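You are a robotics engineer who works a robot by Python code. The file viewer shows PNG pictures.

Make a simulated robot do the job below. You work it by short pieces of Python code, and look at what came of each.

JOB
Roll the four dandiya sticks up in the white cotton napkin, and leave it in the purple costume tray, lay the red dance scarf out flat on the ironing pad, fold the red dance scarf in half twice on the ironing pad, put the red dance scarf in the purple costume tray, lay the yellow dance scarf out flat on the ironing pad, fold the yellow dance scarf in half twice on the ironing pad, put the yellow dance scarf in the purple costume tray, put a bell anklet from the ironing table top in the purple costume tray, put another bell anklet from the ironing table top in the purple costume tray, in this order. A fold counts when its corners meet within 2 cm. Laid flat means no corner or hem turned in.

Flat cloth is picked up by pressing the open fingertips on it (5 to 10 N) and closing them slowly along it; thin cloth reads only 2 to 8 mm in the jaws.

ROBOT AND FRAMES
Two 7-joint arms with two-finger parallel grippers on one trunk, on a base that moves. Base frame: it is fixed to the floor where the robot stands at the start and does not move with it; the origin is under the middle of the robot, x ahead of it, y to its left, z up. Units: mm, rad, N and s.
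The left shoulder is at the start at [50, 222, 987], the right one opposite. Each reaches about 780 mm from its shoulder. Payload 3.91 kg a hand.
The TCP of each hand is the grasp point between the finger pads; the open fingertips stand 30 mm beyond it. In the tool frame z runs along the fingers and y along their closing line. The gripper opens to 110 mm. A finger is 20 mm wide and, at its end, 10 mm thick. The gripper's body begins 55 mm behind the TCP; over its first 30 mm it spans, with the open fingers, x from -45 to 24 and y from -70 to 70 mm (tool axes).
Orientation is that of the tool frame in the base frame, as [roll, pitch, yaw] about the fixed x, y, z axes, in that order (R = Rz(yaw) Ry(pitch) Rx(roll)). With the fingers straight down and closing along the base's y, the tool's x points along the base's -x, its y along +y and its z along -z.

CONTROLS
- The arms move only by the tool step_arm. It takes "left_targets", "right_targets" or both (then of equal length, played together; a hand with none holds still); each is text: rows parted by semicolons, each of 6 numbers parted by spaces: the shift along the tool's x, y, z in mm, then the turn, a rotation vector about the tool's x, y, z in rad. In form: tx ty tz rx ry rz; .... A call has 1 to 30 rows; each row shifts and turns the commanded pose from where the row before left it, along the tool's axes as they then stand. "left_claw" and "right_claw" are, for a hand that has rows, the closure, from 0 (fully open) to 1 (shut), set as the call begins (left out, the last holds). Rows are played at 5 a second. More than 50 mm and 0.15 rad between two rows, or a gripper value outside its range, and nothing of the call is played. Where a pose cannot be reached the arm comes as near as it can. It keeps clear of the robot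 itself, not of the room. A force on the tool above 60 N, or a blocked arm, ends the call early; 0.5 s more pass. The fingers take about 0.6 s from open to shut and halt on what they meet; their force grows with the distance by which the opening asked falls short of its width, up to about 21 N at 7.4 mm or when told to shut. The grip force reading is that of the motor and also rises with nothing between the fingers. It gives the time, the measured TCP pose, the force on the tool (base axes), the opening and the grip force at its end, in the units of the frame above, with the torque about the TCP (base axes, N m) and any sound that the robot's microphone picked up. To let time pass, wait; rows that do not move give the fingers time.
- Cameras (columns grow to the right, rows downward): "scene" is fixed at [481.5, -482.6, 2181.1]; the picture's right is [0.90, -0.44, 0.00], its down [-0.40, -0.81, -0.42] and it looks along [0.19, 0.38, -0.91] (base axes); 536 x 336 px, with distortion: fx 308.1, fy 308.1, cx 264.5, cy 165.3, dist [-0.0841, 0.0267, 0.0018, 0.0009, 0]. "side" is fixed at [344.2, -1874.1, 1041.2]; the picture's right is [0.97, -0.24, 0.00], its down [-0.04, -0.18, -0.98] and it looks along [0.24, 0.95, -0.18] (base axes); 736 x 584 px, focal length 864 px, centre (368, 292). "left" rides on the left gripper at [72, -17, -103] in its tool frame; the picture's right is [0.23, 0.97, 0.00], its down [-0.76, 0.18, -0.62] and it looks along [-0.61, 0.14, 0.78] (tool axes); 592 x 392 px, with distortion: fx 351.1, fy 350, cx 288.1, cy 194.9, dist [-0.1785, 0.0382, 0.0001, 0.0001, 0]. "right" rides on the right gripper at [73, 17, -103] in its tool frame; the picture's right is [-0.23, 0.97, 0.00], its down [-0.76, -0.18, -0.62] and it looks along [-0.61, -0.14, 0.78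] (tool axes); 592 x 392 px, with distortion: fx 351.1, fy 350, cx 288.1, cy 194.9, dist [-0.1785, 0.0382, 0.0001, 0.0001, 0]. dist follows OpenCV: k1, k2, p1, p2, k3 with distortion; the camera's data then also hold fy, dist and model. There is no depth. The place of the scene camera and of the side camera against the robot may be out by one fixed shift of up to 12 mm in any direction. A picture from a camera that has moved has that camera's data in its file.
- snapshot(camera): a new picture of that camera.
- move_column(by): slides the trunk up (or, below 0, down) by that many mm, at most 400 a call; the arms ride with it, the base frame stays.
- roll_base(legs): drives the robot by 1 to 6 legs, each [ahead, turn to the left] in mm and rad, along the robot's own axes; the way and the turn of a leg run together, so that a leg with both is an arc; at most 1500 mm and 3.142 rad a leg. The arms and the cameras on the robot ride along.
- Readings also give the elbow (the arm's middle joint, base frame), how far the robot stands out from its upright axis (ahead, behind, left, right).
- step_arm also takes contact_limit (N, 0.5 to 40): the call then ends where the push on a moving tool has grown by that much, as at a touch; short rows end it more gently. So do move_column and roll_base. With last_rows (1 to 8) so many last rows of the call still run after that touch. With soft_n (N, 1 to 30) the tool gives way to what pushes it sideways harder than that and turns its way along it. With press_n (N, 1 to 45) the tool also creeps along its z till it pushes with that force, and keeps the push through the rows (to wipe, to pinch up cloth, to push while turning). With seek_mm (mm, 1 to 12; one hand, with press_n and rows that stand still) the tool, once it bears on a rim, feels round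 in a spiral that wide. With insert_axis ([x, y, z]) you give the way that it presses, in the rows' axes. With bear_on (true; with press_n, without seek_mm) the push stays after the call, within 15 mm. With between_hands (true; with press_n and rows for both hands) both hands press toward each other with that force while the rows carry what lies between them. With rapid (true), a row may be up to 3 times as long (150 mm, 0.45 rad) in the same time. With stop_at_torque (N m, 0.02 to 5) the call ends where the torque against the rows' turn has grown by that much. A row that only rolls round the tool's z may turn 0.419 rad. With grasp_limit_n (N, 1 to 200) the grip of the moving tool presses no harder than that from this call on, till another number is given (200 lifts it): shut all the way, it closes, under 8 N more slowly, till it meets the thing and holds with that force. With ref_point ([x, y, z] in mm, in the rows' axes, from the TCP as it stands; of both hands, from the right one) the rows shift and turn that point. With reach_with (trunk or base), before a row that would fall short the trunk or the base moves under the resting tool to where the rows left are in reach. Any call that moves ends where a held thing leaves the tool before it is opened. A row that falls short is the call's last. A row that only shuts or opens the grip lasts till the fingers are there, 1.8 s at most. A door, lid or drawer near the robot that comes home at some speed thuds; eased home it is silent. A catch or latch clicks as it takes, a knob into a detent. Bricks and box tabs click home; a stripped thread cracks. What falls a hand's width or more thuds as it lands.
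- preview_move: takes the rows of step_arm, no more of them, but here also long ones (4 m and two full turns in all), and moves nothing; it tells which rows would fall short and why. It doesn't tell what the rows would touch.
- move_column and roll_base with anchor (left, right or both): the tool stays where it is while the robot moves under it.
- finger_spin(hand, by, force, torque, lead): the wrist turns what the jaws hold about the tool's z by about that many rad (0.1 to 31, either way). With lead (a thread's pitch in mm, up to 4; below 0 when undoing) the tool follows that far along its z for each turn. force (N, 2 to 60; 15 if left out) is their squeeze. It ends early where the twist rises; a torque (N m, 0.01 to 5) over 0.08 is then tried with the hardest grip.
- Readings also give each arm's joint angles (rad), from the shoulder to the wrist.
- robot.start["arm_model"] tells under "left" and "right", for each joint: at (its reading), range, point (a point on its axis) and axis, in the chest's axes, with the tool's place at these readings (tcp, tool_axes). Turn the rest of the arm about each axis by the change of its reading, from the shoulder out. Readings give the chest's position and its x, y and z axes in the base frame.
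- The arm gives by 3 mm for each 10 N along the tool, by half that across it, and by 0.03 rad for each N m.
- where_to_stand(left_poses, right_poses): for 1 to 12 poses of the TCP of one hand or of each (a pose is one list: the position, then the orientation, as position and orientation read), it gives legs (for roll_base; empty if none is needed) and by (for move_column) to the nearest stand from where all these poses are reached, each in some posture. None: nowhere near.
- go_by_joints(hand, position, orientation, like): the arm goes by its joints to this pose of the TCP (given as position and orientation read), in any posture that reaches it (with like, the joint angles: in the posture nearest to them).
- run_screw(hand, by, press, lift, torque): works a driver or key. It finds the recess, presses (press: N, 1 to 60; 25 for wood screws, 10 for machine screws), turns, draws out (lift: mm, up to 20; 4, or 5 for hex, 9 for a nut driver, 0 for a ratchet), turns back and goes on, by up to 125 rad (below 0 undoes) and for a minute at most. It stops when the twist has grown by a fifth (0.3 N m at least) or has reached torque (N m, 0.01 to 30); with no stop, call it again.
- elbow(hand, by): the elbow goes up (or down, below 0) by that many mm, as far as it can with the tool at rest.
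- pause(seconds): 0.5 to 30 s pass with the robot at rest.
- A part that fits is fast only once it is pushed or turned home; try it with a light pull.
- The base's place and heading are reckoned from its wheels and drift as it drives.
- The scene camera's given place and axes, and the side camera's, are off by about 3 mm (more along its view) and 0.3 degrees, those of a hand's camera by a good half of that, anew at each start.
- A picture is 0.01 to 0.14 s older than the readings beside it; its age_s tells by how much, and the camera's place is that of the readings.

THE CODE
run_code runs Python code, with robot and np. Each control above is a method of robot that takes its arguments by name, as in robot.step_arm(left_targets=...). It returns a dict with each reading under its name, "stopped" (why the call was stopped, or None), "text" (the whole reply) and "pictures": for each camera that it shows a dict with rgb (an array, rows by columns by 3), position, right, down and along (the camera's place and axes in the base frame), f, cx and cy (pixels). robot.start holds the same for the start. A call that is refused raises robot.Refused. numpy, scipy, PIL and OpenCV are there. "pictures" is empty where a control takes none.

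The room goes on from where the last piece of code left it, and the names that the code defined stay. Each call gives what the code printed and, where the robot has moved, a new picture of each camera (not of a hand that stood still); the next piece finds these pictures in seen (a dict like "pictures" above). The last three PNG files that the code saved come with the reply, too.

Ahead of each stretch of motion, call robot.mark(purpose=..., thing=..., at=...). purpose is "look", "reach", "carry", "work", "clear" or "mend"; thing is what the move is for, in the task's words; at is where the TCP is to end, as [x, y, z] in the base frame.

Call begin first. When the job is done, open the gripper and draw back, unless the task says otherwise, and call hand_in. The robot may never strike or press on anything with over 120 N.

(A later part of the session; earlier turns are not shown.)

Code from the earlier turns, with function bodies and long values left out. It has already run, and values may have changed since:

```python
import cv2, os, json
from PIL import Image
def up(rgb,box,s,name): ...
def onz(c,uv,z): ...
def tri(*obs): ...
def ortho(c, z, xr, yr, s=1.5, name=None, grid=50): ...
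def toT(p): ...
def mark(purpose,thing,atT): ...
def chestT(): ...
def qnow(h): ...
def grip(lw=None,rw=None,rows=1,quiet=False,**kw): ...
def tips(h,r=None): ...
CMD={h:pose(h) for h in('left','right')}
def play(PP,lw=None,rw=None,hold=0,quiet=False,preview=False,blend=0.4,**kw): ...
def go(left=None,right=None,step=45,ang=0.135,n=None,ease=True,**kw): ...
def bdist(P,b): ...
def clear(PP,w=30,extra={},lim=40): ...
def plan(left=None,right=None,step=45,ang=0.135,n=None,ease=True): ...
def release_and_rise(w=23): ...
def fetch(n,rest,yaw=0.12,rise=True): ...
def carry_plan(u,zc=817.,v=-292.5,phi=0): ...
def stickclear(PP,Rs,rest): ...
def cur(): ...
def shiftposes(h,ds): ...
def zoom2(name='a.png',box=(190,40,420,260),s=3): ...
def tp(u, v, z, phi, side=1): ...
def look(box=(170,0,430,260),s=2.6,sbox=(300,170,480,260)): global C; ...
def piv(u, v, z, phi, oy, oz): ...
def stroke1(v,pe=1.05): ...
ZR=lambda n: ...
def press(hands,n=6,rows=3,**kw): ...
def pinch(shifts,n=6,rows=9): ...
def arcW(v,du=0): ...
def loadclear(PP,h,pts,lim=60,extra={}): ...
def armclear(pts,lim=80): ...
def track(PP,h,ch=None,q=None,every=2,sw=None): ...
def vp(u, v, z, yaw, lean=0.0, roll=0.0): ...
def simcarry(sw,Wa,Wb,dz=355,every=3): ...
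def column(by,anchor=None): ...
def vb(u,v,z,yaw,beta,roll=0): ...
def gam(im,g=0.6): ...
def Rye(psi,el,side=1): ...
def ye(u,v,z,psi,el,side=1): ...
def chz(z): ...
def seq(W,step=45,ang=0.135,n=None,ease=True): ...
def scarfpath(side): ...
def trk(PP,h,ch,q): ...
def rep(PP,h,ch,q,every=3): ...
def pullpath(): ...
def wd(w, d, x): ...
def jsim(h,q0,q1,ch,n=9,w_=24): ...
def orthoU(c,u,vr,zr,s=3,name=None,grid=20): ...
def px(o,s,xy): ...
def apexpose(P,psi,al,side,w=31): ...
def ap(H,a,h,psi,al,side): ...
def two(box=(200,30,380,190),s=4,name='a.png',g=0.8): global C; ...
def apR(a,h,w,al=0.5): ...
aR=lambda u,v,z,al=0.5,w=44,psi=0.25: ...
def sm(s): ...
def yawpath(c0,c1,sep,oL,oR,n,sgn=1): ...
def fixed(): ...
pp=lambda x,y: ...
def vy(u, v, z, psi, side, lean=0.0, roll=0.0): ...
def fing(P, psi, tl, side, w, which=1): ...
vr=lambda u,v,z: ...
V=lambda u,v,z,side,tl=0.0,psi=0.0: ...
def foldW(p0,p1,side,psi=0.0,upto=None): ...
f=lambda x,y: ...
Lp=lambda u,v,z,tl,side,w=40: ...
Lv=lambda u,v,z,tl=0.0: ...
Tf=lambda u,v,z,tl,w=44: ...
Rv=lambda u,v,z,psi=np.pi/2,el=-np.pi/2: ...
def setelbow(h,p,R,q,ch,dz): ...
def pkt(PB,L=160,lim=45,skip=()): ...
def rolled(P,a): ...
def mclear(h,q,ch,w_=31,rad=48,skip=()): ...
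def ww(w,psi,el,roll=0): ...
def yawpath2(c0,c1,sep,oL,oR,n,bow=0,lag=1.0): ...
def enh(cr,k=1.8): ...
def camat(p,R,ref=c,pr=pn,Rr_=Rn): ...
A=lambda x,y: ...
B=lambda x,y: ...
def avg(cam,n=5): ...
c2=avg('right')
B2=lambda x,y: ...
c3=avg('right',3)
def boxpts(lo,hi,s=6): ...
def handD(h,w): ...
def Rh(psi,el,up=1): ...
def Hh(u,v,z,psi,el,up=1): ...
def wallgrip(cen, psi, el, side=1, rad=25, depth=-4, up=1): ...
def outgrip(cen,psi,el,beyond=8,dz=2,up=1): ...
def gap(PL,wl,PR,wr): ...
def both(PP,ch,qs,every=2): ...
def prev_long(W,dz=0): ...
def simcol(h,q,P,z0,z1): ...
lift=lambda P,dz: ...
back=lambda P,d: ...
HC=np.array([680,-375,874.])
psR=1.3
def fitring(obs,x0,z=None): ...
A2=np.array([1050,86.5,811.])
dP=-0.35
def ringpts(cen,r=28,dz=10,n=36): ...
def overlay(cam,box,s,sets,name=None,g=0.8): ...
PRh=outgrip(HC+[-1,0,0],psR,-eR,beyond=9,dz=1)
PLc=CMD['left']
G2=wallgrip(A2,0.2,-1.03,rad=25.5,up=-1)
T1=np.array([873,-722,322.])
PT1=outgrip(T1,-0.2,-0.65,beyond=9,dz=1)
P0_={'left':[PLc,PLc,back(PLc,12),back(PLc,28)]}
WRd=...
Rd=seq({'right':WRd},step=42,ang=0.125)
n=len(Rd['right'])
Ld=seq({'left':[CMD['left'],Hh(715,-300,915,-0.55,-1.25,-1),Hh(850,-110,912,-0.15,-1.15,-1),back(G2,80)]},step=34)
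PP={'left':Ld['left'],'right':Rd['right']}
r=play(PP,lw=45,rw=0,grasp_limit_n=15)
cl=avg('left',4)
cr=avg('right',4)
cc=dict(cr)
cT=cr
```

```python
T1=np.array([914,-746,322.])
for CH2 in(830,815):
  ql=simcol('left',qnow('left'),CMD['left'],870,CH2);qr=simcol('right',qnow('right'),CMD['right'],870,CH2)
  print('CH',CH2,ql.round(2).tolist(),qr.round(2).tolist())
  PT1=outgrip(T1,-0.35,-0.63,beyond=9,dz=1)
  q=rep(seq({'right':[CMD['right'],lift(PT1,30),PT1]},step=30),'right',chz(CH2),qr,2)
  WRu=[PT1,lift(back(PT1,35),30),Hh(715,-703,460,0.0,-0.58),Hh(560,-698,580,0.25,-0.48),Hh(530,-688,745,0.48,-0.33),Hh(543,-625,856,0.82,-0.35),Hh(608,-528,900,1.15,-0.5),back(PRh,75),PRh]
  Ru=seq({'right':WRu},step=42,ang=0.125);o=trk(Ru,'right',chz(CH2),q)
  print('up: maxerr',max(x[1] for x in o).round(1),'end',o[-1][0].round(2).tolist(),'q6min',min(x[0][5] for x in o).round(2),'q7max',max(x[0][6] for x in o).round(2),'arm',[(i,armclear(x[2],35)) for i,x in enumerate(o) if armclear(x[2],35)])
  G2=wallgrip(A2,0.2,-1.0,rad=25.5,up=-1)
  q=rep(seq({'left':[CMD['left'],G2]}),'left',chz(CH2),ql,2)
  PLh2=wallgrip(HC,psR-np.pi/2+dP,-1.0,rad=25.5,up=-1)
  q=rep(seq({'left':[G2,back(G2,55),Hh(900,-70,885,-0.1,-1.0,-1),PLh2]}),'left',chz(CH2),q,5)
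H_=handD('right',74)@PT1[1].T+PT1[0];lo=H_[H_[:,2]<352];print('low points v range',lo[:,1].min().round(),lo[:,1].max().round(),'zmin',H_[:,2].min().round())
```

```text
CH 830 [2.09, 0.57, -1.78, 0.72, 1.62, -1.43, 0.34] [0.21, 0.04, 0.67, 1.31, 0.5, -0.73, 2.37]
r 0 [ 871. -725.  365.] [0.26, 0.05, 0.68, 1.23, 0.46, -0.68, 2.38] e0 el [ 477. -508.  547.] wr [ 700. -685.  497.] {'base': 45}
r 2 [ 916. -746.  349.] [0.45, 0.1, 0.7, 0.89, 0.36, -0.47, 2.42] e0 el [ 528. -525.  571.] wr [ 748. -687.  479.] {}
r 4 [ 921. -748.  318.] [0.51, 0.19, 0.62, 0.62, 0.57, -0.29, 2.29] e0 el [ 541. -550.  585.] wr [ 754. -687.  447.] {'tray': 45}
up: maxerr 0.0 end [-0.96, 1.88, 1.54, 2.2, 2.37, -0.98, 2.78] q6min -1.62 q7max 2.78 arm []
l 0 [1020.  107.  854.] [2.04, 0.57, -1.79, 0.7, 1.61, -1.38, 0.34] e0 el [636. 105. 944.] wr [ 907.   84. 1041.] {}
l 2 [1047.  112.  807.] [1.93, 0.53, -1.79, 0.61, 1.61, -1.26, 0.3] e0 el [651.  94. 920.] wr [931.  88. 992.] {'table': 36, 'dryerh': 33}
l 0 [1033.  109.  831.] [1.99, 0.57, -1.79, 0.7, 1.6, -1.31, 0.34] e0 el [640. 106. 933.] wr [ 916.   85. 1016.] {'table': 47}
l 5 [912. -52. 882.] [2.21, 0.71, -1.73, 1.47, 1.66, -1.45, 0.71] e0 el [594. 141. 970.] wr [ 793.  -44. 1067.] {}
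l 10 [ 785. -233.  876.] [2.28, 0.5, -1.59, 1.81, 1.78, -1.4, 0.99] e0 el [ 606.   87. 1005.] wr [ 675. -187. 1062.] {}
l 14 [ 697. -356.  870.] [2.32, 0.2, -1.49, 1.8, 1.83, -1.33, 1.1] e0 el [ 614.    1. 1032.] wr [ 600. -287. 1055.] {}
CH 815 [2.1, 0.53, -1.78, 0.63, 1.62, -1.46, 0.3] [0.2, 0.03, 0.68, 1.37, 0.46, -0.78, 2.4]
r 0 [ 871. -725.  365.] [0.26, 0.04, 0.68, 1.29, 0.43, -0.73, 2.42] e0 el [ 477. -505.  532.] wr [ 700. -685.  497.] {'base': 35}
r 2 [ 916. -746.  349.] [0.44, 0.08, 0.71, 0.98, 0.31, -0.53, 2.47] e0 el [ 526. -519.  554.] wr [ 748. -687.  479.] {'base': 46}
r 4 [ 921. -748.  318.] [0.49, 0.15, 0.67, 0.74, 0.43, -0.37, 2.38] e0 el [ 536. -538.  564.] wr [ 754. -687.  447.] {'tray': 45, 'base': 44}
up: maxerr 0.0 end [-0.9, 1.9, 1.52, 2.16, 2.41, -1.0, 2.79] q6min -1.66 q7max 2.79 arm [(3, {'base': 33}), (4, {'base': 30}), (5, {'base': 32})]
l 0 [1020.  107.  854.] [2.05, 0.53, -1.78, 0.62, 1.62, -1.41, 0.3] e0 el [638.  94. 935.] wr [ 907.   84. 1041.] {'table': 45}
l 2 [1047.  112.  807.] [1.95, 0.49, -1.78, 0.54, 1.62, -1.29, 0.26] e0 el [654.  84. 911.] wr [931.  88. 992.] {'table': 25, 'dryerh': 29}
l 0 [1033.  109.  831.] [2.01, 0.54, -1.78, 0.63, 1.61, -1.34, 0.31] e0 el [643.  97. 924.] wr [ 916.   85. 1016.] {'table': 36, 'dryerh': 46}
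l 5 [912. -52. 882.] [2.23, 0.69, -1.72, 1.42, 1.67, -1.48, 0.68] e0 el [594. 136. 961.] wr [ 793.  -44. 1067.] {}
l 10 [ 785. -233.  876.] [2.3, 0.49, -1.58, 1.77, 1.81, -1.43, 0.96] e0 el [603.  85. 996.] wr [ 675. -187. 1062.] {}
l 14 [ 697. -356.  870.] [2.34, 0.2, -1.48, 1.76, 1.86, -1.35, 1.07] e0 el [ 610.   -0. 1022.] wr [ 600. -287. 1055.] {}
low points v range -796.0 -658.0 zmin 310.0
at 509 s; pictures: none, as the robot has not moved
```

```python
T1=np.array([915,-743,320.]);PT1=outgrip(T1,-0.37,-0.62,beyond=9,dz=1)
mark('carry','bell anklet',PT1[0])
r=column(-40,'both')
PP=plan(right=[lift(PT1,34),lift(PT1,16)],step=26)
pv=play({'right':PP['right']+[PT1]},preview=True)
r=play(PP,rw=0)
r=go(right=[PT1],n=4,rw=0,contact_limit=5)
print([t.round(1) for t in tips('right')])
cr=avg('right',3);Image.fromarray(gam(cr['rgb'],0.6)).save('a.png')
```

```text
t=510.4 stop=None
 l p[991.1 101.3 900.5] z[0.5, 0.1, -0.86] x[-0.84, -0.18, -0.51] F[ 0.4 -0.7 -1. ] w44.8 g0.1 q[2.06, 0.63, -1.79, 0.83, 1.61, -1.39, 0.4] el[625.2 121.4 969. ]
 r p[ 831.7 -713.3  387.1] z[0.78, -0.15, -0.6] x[0.59, -0.12, 0.8] F[-0.9  0.6  0.7] w61.2 g11.4 q[0.2, 0.06, 0.66, 1.21, 0.57, -0.65, 2.31] el[ 461.8 -511.2  567. ]
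 chest z 854 right hand out of reach, approached as far as the arm can: row 1
6 rows: right hand would fall short: row 6 (row 6: the arm is stretched; short by 5.0 mm and 0.0 rad; another posture of the arm reaches the last pose; with reach_with the robot looks for a place from which the rows are in reach)
t=511.8 stop=None
 l p[991.  101.4 900.3] z[0.5, 0.1, -0.86] x[-0.84, -0.18, -0.51] F[ 0.4 -0.6 -1. ] w44.8 g0.1 q[2.06, 0.63, -1.79, 0.83, 1.61, -1.39, 0.4] el[625.2 121.4 969. ]
 r p[ 899.6 -737.6  349.5] z[0.76, -0.3, -0.58] x[0.54, -0.21, 0.81] F[-1.4 -0.   1.3] w61.2 g11.8 q[0.54, 0.21, 0.59, 0.51, 0.69, -0.2, 2.2] el[ 548.1 -554.5  615. ]
 chest z 854 right joints allow a turn about the tool's z of: [2.269, -6.283]
t=513.9 stop=None
 l p[991.  101.7 899.9] z[0.5, 0.1, -0.86] x[-0.84, -0.18, -0.51] F[ 1.   0.  -0.8] w44.8 g0.1 q[2.06, 0.63, -1.79, 0.82, 1.61, -1.39, 0.4] el[625.2 121.4 968. ]
 r p[ 899.3 -737.1  334.1] z[0.76, -0.3, -0.58] x[0.54, -0.21, 0.81] F[-1.1 -0.7  2.8] w61.2 g12.1 q[0.68, 0.27, 0.9, 0.18, 1.44, -0.16, 1.09] el[ 571.9 -576.2  641. ]
 chest z 853 right joints allow a turn about the tool's z of: [2.269, -4.363]
[array([ 927.7, -715.4,  308.5]), array([ 905.4, -772.4,  308.6]), array([ 938.6, -719.6,  324.7]), array([ 916.3, -776.6,  324.8])]
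at 514 s; pictures: scene, right, side, a.png
```

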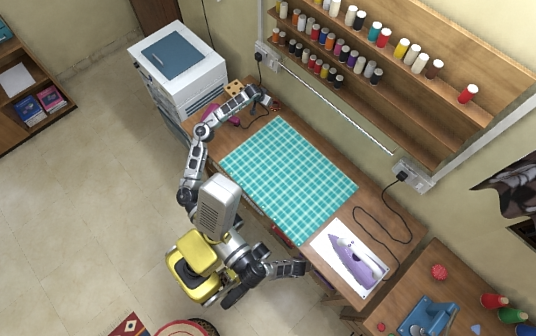

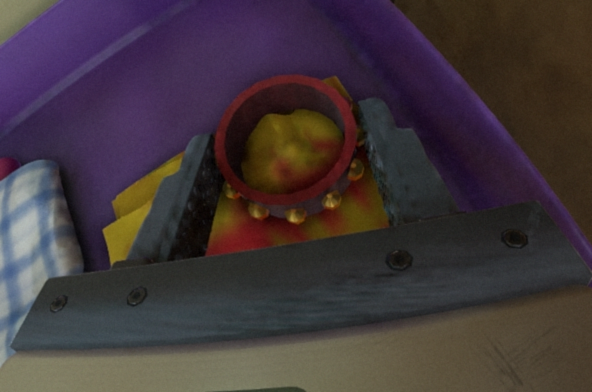

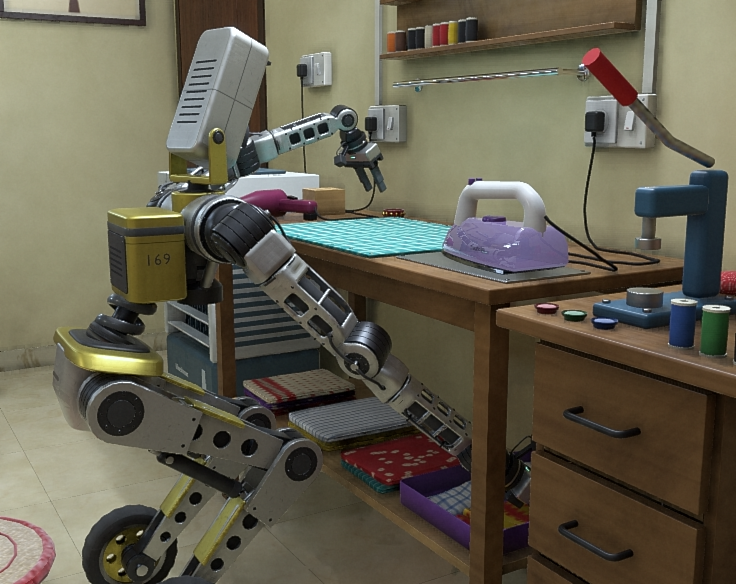

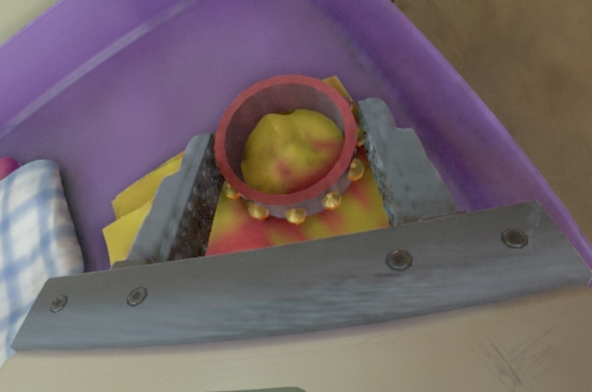

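```python
up(gam(cr['rgb'],0.55),(200,50,410,240),4.5 if False else 4,'b.png')
PRc=CMD['right']
WRu=[PRc,lift(back(PRc,38),22),Hh(800,-712,395,-0.15,-0.6),Hh(700,-702,468,0.02,-0.57),Hh(560,-698,580,0.25,-0.48),Hh(530,-688,745,0.48,-0.33),Hh(543,-625,856,0.82,-0.35),Hh(608,-528,900,1.15,-0.5),back(PRh,75)]
Ru=seq({'right':WRu},step=42,ang=0.125)
q=rep(Ru,'right',chestT(),qnow('right'),2);clear(Ru,72,lim=50)
pv=play(Ru,preview=True)
```

```text
r 0 [ 908. -740.  338.] [0.48, 0.09, 0.79, 0.74, 0.5, -0.33, 2.2] e0 el [ 534. -523.  598.] wr [ 741. -675.  466.] {}
r 2 [ 842. -722.  379.] [0.22, -0.04, 0.8, 1.3, 0.54, -0.67, 2.21] e0 el [ 464. -482.  565.] wr [ 668. -677.  505.] {}
r 4 [ 771. -709.  416.] [-0.02, -0.04, 0.8, 1.63, 0.76, -0.91, 2.14] e0 el [ 393. -479.  555.] wr [ 589. -691.  539.] {}
r 6 [ 704. -702.  465.] [-0.22, -0.03, 0.87, 1.89, 0.96, -1.1, 2.12] e0 el [ 335. -484.  560.] wr [ 519. -705.  584.] {}
r 8 [ 639. -700.  517.] [-0.39, 0.01, 1.02, 2.05, 1.23, -1.27, 2.08] e0 el [ 284. -494.  574.] wr [ 451. -723.  628.] {}
r 10 [ 574. -698.  569.] [-0.54, 0.04, 1.21, 2.12, 1.53, -1.43, 2.03] e0 el [ 241. -504.  595.] wr [ 385. -742.  672.] {}
r 12 [ 548. -694.  645.] [-0.6, 0.15, 1.39, 2.17, 1.8, -1.57, 2.13] e0 el [ 224. -539.  611.] wr [ 359. -761.  735.] {}
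r 14 [ 533. -689.  729.] [-0.63, 0.32, 1.56, 2.17, 2.07, -1.65, 2.28] e0 el [ 221. -587.  631.] wr [ 347. -780.  803.] {}
r 16 [ 537. -654.  804.] [-0.67, 0.56, 1.64, 2.19, 2.29, -1.67, 2.46] e0 el [ 231. -648.  664.] wr [ 373. -781.  877.] {}
r 18 [ 555. -607.  864.] [-0.69, 0.84, 1.66, 2.19, 2.45, -1.62, 2.59] e0 el [ 263. -710.  712.] wr [ 424. -764.  945.] {}
r 20 [ 597. -545.  892.] [-0.7, 1.17, 1.55, 2.2, 2.49, -1.48, 2.64] e0 el [ 317. -758.  778.] wr [ 506. -718.  993.] {}
r 22 [ 637. -477.  906.] [-0.73, 1.49, 1.46, 2.18, 2.5, -1.29, 2.65] e0 el [ 378. -776.  848.] wr [ 573. -653. 1021.] {}
r 24 [ 664. -427.  912.] [-0.77, 1.72, 1.42, 2.13, 2.5, -1.17, 2.65] e0 el [ 426. -770.  898.] wr [ 616. -602. 1037.] {}
right 25 rows, near: {'shelf': (30, 0), 'tray': (-17, 0), 'legR': (40, 7), 'table': (40, 16), 'ironh': (46, 23)}
25 rows: right hand would fall short: row 15, 16, 17, 18, 19, 20, 21, 22, 23, 24, 25 (row 15: joint 6, 7 at its end (1 is at the shoulder); short by 42.0 mm and 0.07 rad; another posture of the arm reaches the last pose; with reach_with the robot looks for a place from which the rows are in reach)
at 514 s; pictures: scene, side, b.png
```

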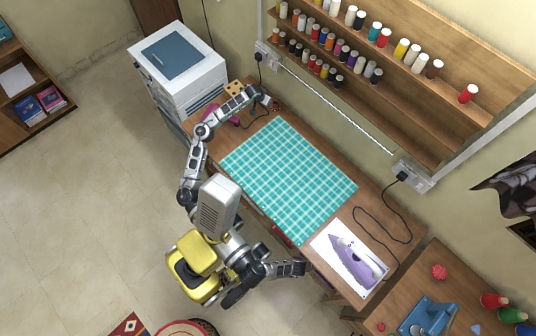

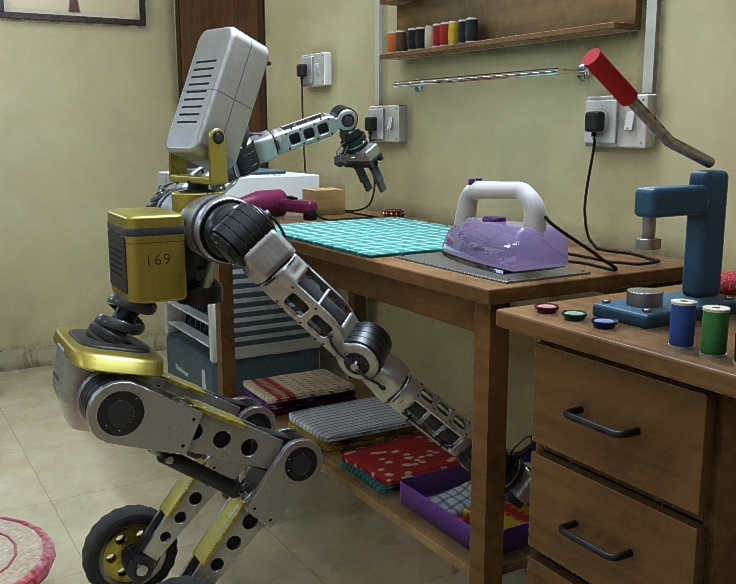

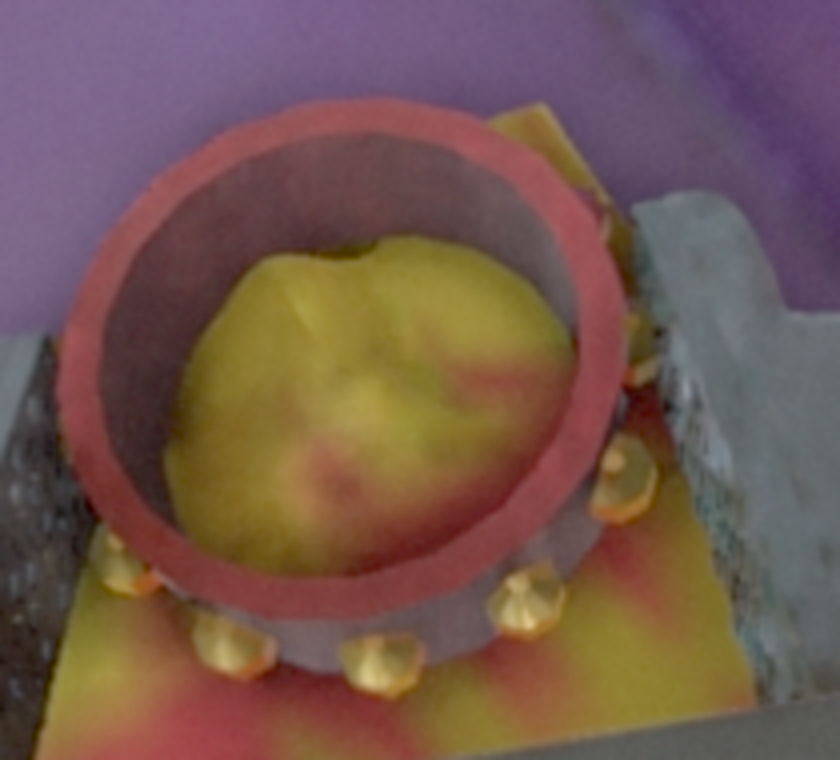

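```python
def retreat(first):
    W=[first[-1],Hh(850,-722,378,-0.22,-0.62),Hh(700,-702,468,0.02,-0.57),Hh(560,-698,580,0.25,-0.48),Hh(530,-688,745,0.48,-0.33),Hh(543,-625,856,0.82,-0.35),Hh(608,-528,900,1.15,-0.5),back(PRh,75)]
    return {'right':first+seq({'right':W},step=44,ang=0.13)['right']}
for dzs in([0,4,9,16,28],[0,3,6,10,16,26],[0,8,20]):
    Ru=retreat([lift(PRc,d) for d in dzs]);print(dzs,end=' ');pv=play(Ru,preview=True)
```

```text
[0, 4, 9, 16, 28] 29 rows: every row is in reach
[0, 3, 6, 10, 16, 26] 30 rows: every row is in reach
[0, 8, 20] 27 rows: every row is in reach
at 514 s; pictures: scene, side
```

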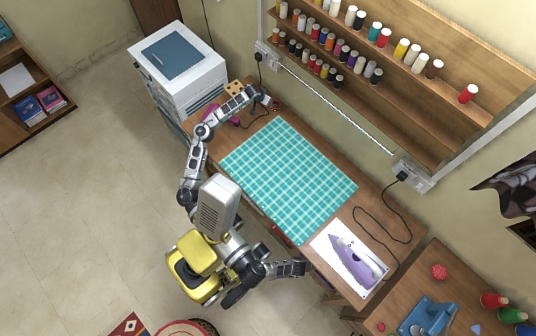

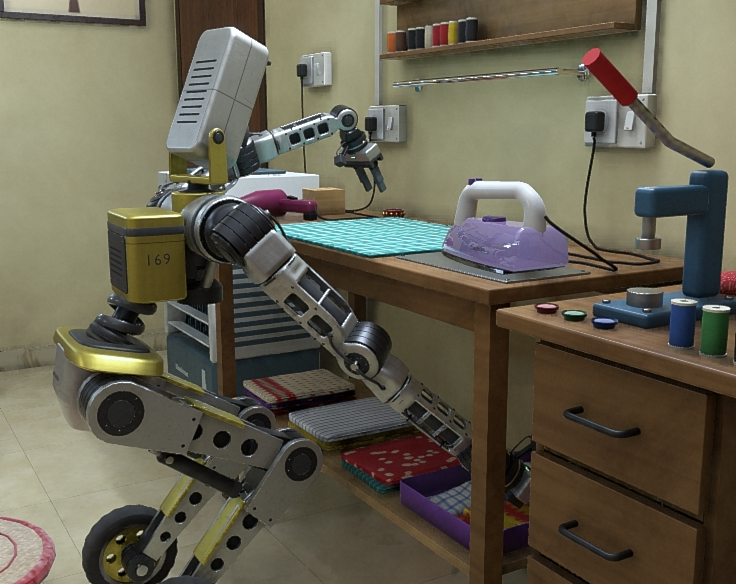

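```python
mark('clear','bell anklet',Hh(850,-722,378,-0.22,-0.62)[0])
r=grip(rw=72,quiet=True)
first=[lift(PRc,d) for d in(4,9,16,28)]
PP={'right':first+seq({'right':[first[-1],Hh(850,-722,378,-0.22,-0.62)]},step=35)['right']}
r=play(PP,rw=72)
cr=avg('right',4);cc=dict(cr);cc['rgb']=gam(cr['rgb'],0.55)
Image.fromarray(cv2.resize(cc['rgb'][0:270,0:520],None,fx=2,fy=2,interpolation=cv2.INTER_CUBIC)).save('a.png')
ortho(cc,312,(830,1060),(-830,-500),3,'b.png',grid=25)
```

```text
t=516.6 stop=None
 l p[991.1 101.4 900.2] z[0.5, 0.1, -0.86] x[-0.84, -0.18, -0.51] F[ 0.5 -1.7 -0.3] w44.8 g0.0 q[2.06, 0.63, -1.79, 0.82, 1.61, -1.39, 0.4] el[625.  120.5 968. ]
 r p[ 826.3 -715.4  395.4] z[0.79, -0.18, -0.58] x[0.57, -0.13, 0.81] F[-0.2 -0.5  1.8] w72.2 g0.1 q[0.16, 0.07, 0.63, 1.27, 0.56, -0.63, 2.37] el[ 450.4 -511.   564. ]
 chest z 854 right joints allow a turn about the tool's z of: [0.0, -6.283]
at 517 s; pictures: scene, right, side, a.png, b.png
```

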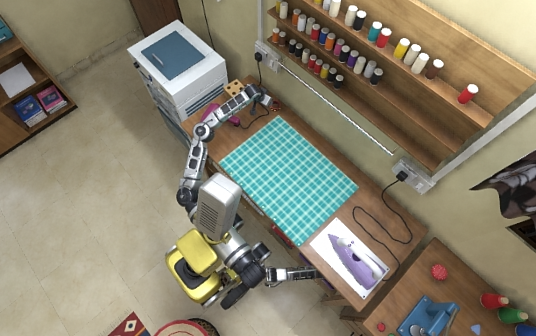

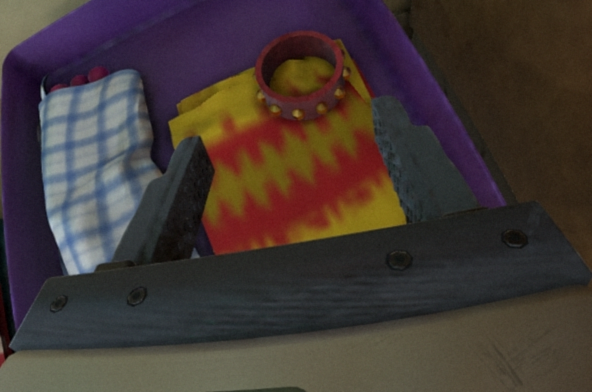

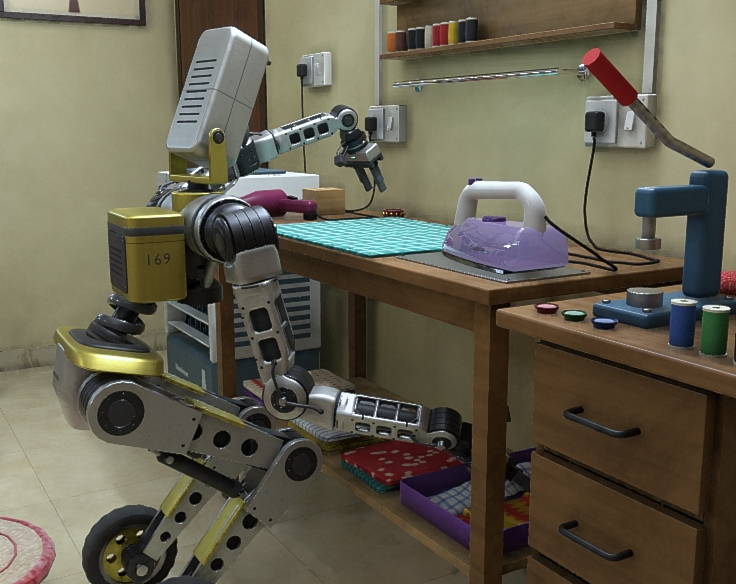

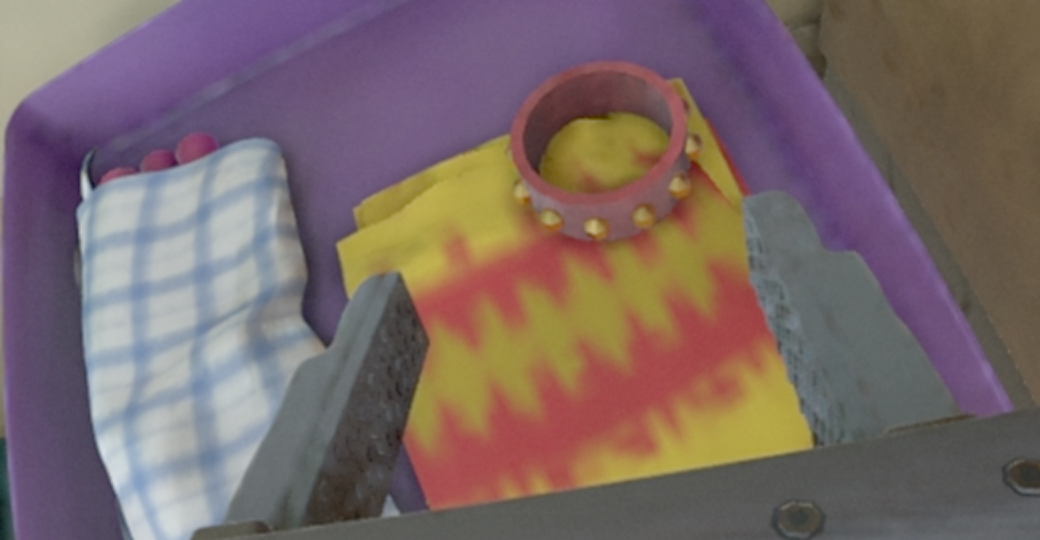

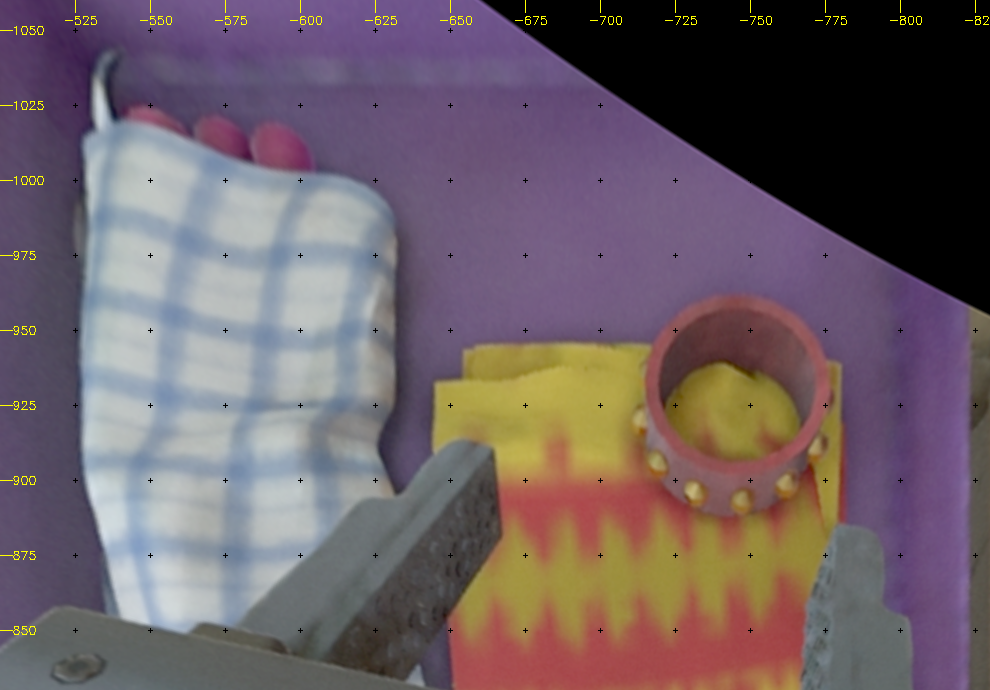

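```python
cU=cr
ims=[];offs=[]
for cam,(x,y) in[(c2,(440,52)),(c3,(510,25)),(cT,(182,103)),(cU,(180,113))]:
    x0,y0=x-25,max(0,y-25);ims.append(cv2.resize(enh(gam(cam['rgb'],0.55)[y0:y0+50,x0:x0+50],1.5),None,fx=10,fy=10,interpolation=cv2.INTER_CUBIC));offs.append((x0,y0))
print(offs)
Image.fromarray(np.vstack([np.hstack(ims[:2]),np.hstack(ims[2:])])).save('a.png')
```

```text
[(415, 27), (485, 0), (157, 78), (155, 88)]
at 517 s; pictures: a.png
```

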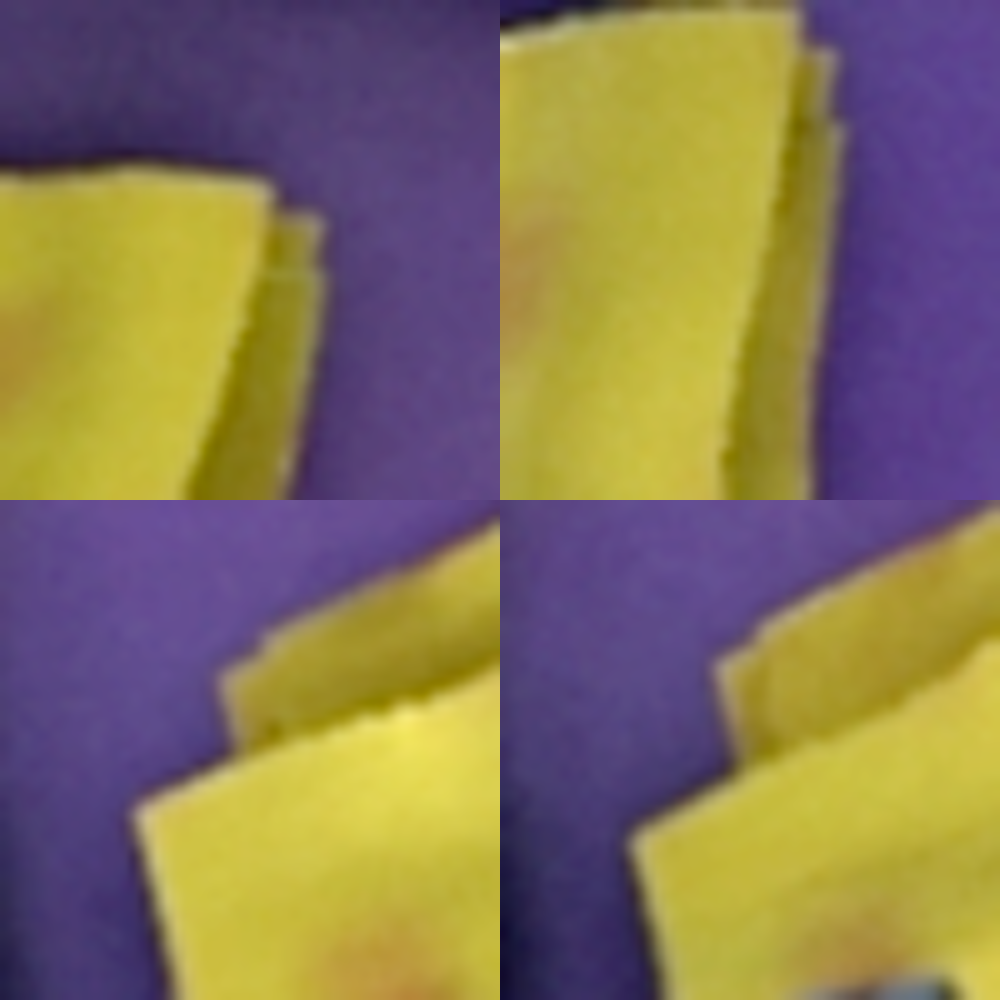

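```python
Q=lambda i,x,y:(offs[i][0]+(x%500)/10-0.45,offs[i][1]+(y%500)/10-0.45)
top=tri((c2,Q(0,277,185)),(c3,Q(1,802,8)),(cT,Q(2,132,810)));l1=tri((c2,Q(0,326,214)),(c3,Q(1,838,48)),(cT,Q(2,216,675)));l2=tri((c2,Q(0,330,272)),(c3,Q(1,846,124)),(cT,Q(2,265,640)))
print(top,l1,l2)
tn=onz(cU,Q(3,627,842),top[0][2]);a1=onz(cU,Q(3,711,668),l1[0][2]);a2=onz(cU,Q(3,757,633),l2[0][2])
print(tn,a1,a2,np.linalg.norm(tn-a1),np.linalg.norm(tn-a2))
cl=avg('left',4)
overlay(cl,(180,10,310,130),7,[(ringpts(A2),(0,255,0)),(ringpts(A2,24),(0,255,0)),(ringpts(A2,28,-10),(255,255,0))],'a.png')
```

```text
(array([ 933.7, -648.6,  315.1]), [0.1, 0.5, 0.5]) (array([ 949.8, -652.9,  303.9]), [0.6, 0.3, 0.6]) (array([ 950.6, -657.2,  304.5]), [0.5, 0.3, 0.3])
[ 930.2 -645.7  315.1] [ 949.8 -651.3  303.9] [ 950.5 -655.7  304.5] 23.261950472492895 24.988550980879815
at 517 s; pictures: a.png
```

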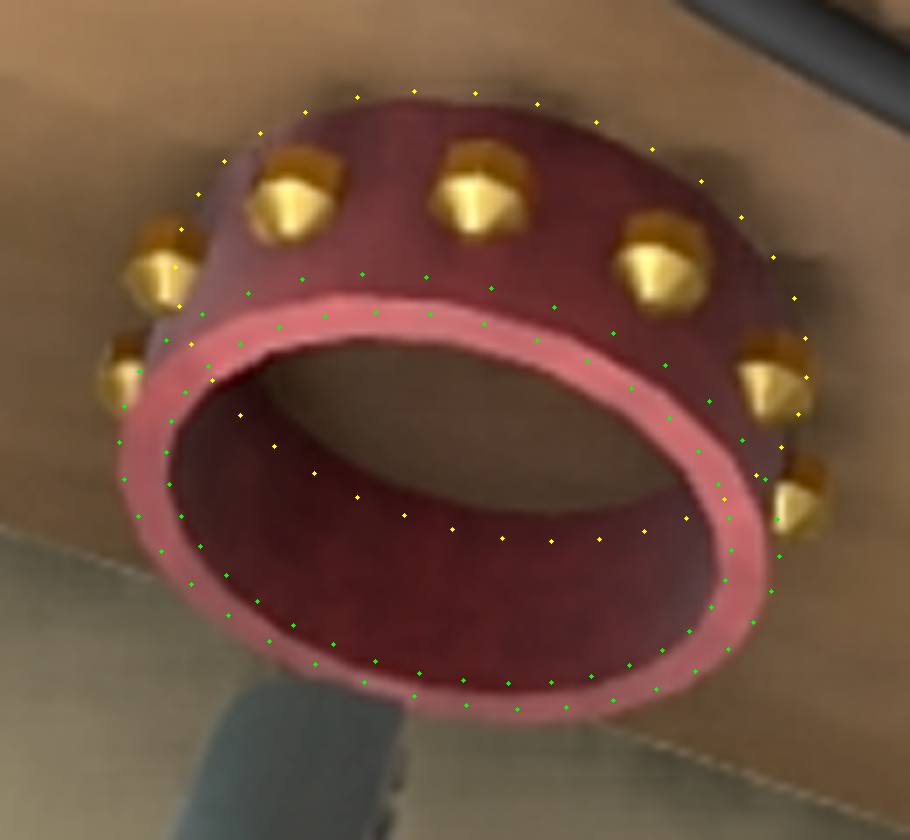

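```python
def lowedge(u,v,z,psi,el):
    R=Rh(psi,el);t=np.array([u,v,z],float)+10*R[:,0];return (t-30*R[:,2],R)
D0=lowedge(876,-672,312,-0.15,-0.75)
mark('mend','yellow dance scarf',D0[0]+[14,-3,-3])
PP=plan(right=[lift(D0,22),D0],step=20,ang=0.07)
q=rep(PP,'right',chestT(),qnow('right'),2)
pv=play({'right':PP['right']+[(D0[0]+[16,-4,-4],D0[1])]},preview=True)
if 'every row' in pv['text']:
    r=play(PP,rw=10)
    F0=toT(r['right_force']);print([t.round(1) for t in tips('right')])
    r=go(right=[lift(D0,-5)],n=3,rw=10,contact_limit=5)
    print([t.round(1) for t in tips('right')],toT(r['right_force'])-F0)
cD0=avg('right',3);Image.fromarray(cv2.resize(gam(cD0['rgb'],0.55)[0:260,60:560],None,fx=2,fy=2,interpolation=cv2.INTER_CUBIC)).save('a.png')
```

```text
r 0 [ 856. -713.  372.] [0.18, 0.06, 0.62, 1.24, 0.54, -0.63, 2.37] e0 el [ 456. -510.  565.] wr [ 684. -677.  504.] {}
r 2 [ 873. -688.  352.] [0.25, 0.05, 0.6, 1.14, 0.44, -0.64, 2.4] e0 el [ 476. -505.  570.] wr [ 709. -659.  496.] {}
r 4 [ 883. -673.  326.] [0.31, 0.06, 0.57, 0.99, 0.43, -0.58, 2.38] e0 el [ 492. -508.  576.] wr [ 724. -649.  476.] {'base': 41}
r 5 [ 883. -673.  319.] [0.32, 0.07, 0.57, 0.95, 0.45, -0.55, 2.36] e0 el [ 494. -511.  577.] wr [ 724. -649.  469.] {'base': 38}
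7 rows: every row is in reach
t=518.3 stop=None
 l p[991.  101.4 900.2] z[0.5, 0.1, -0.86] x[-0.84, -0.18, -0.51] F[ 1.  -1.8 -0.4] w44.8 g0.1 q[2.06, 0.63, -1.79, 0.83, 1.61, -1.39, 0.4] el[625.2 121.4 969. ]
 r p[ 861.  -669.9  339.5] z[0.72, -0.11, -0.68] x[0.67, -0.1, 0.73] F[-2.  -0.4  2. ] w16.2 g0.0 q[0.3, 0.09, 0.51, 0.95, 0.47, -0.53, 2.4] el[ 490.2 -517.5  577. ]
 chest z 854 right joints allow a turn about the tool's z of: [0.0, -6.283]
[array([ 877.2, -664.3,  311.7]), array([ 874.8, -680.3,  311.8]), array([ 890.6, -666.3,  326.4]), array([ 888.2, -682.3,  326.4])]
t=519.5 stop=None
 l p[990.9 101.4 900.3] z[0.51, 0.1, -0.86] x[-0.84, -0.18, -0.51] F[ 1.2 -1.7 -0.4] w44.8 g0.1 q[2.06, 0.63, -1.79, 0.83, 1.61, -1.39, 0.4] el[625.2 121.4 969. ]
 r p[ 861.6 -670.   337.1] z[0.72, -0.11, -0.68] x[0.67, -0.1, 0.73] F[-2.3  0.5  6. ] w10.4 g0.4 q[0.31, 0.1, 0.51, 0.92, 0.49, -0.52, 2.39] el[ 491.8 -519.1  578. ]
 chest z 854 right joints allow a turn about the tool's z of: [0.175, -6.283]
[array([ 877.4, -667.1,  309.4]), array([ 875.8, -677.4,  309.3]), array([ 890.8, -669.1,  324. ]), array([ 889.3, -679.4,  324. ])] [-0.3  0.8  4. ]
at 519 s; pictures: scene, right, side, a.png
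```

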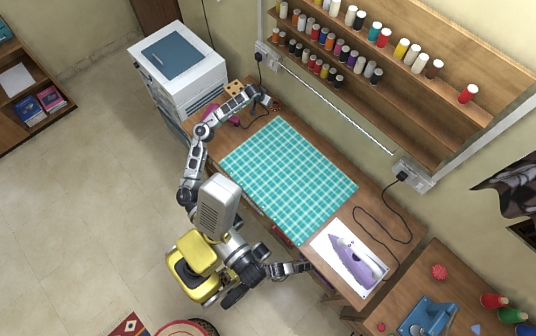

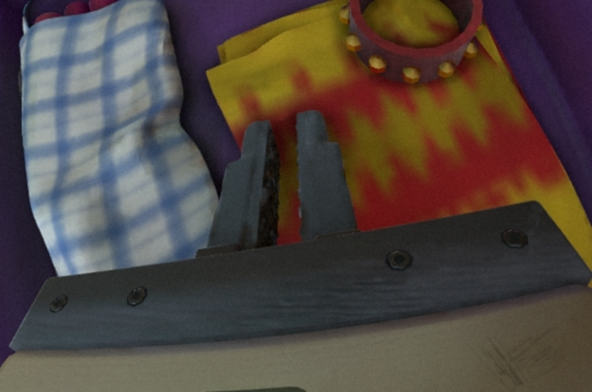

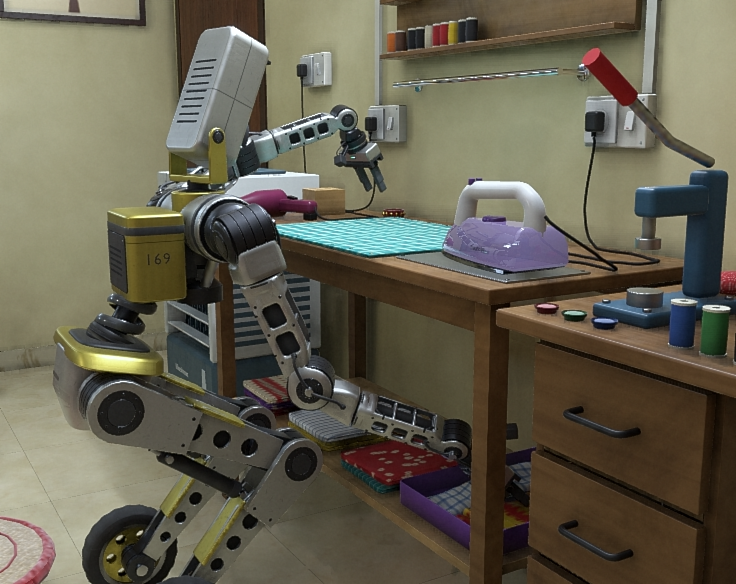

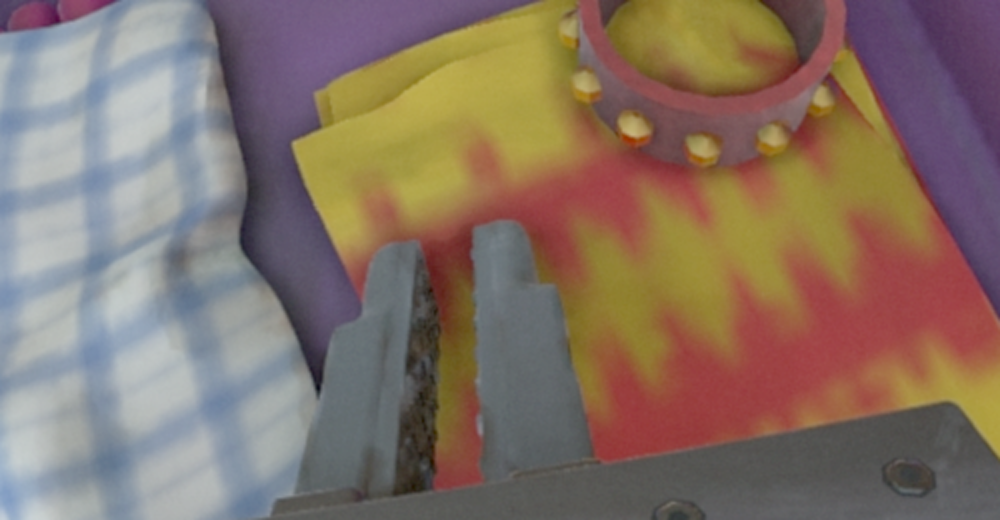

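```python
P_=CMD['right']
r=go(right=[(P_[0]+[15,-4,0.3],P_[1])],n=5,rw=10,contact_limit=8)
print([t.round(1) for t in tips('right')],toT(r['right_force'])-F0)
cD1=avg('right',3)
o=[]
for c_ in(cD0,cD1):
    cc=dict(c_);cc['rgb']=gam(c_['rgb'],0.55);o.append(ortho(cc,309,(830,990),(-800,-610),3.6,None,grid=25))
Image.fromarray(np.hstack(o)).save('a.png')
```

```text
t=520.8 stop=None
 l p[990.9 101.5 900.3] z[0.5, 0.1, -0.86] x[-0.84, -0.18, -0.51] F[ 1.  -1.6 -0.5] w44.8 g0.1 q[2.06, 0.63, -1.79, 0.83, 1.61, -1.39, 0.4] el[625.2 121.4 969. ]
 r p[ 875.9 -674.   337. ] z[0.72, -0.11, -0.68] x[0.67, -0.1, 0.73] F[-3.3 -0.5  5.1] w10.2 g0.0 q[0.37, 0.12, 0.51, 0.83, 0.5, -0.49, 2.37] el[ 508.2 -527.1  586. ]
 chest z 854 right joints allow a turn about the tool's z of: [2.094, -6.283]
[array([ 891.7, -671.1,  309.3]), array([ 890.2, -681.2,  309.2]), array([ 905.2, -673.2,  323.9]), array([ 903.7, -683.3,  323.9])] [-1.3 -0.1  3.1]
at 521 s; pictures: scene, right, side, a.png
```

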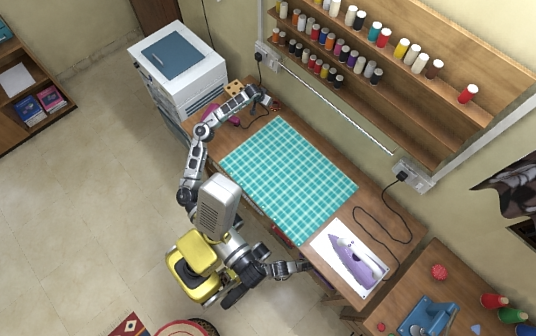

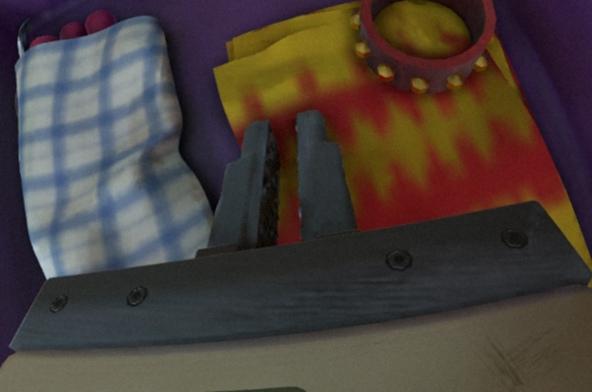

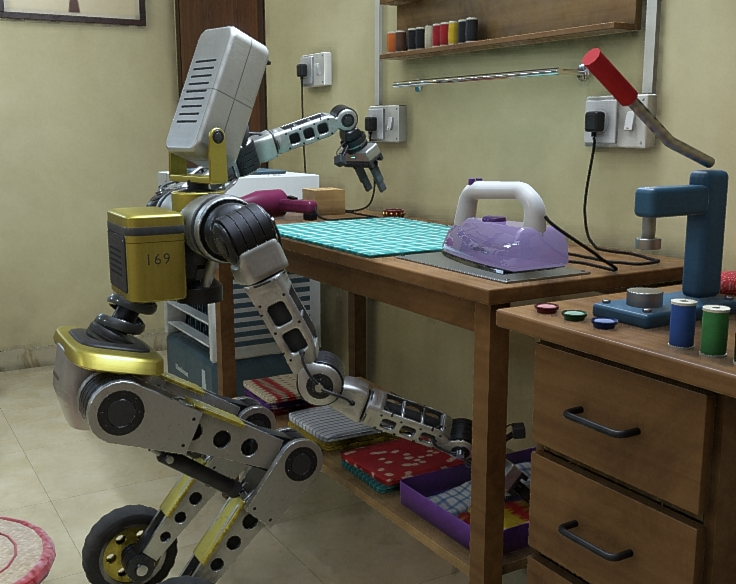

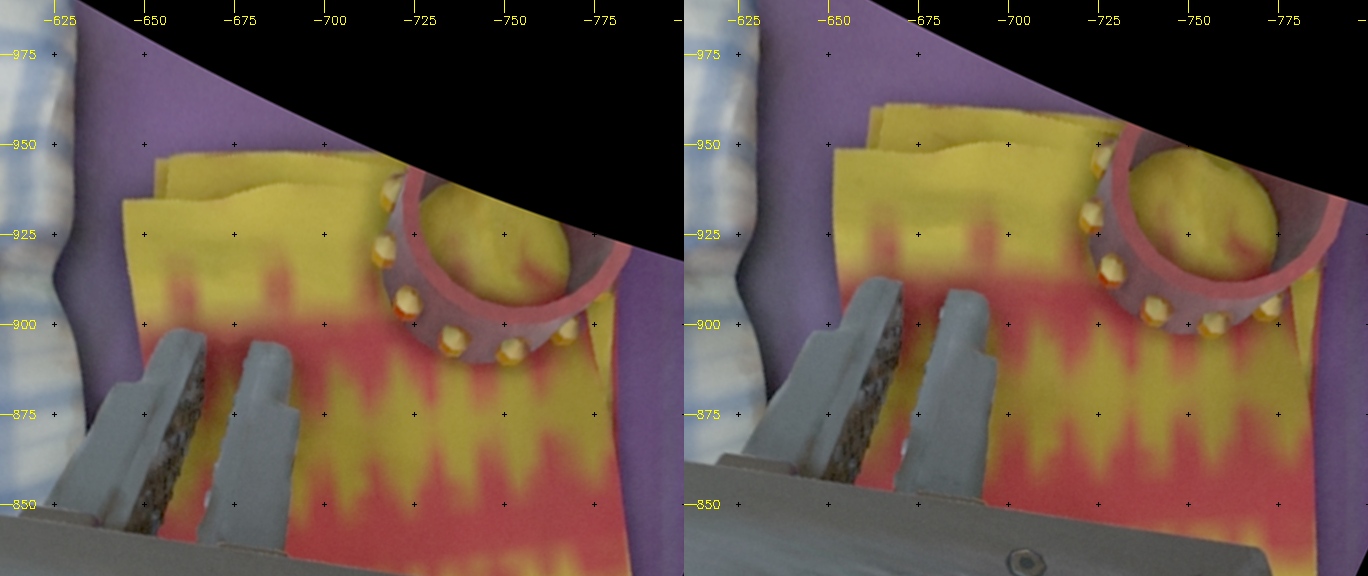

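```python
P_=CMD['right']
mark('mend','yellow dance scarf',Hh(770,-690,420,-0.05,-0.8)[0])
r=go(right=[lift(P_,10),lift(P_,34)],step=16,rw=10,quiet=True)
cE0=avg('right',4)
r=go(right=[Hh(790,-690,425,-0.05,-0.8)],step=35,rw=70)
cE1=avg('right',4)
o=[]
for c_ in(cE0,cE1):
    cc=dict(c_);cc['rgb']=gam(c_['rgb'],0.55);o.append(ortho(cc,309,(690,1000),(-810,-610),3,None,grid=25))
Image.fromarray(np.hstack(o)).save('a.png')
Image.fromarray(cv2.resize(gam(cE1['rgb'],0.55)[0:290,60:520],None,fx=2,fy=2,interpolation=cv2.INTER_CUBIC)).save('b.png')
```

```text
t=523.5 stop=None
 l p[991.1 101.3 900.3] z[0.5, 0.1, -0.86] x[-0.84, -0.18, -0.51] F[ 0.7 -2.   0.1] w44.8 g0.0 q[2.06, 0.63, -1.79, 0.83, 1.61, -1.39, 0.4] el[625.  120.5 968. ]
 r p[ 769.3 -688.7  445.5] z[0.7, -0.04, -0.72] x[0.72, -0.04, 0.7] F[-1.6  0.2  0. ] w69.6 g0.1 q[0.0, 0.09, 0.6, 1.67, 0.51, -1.08, 2.51] el[ 402.2 -515.5  558. ]
 chest z 854 right joints allow a turn about the tool's z of: [0.0, -6.283]
at 524 s; pictures: scene, right, side, a.png, b.png
```

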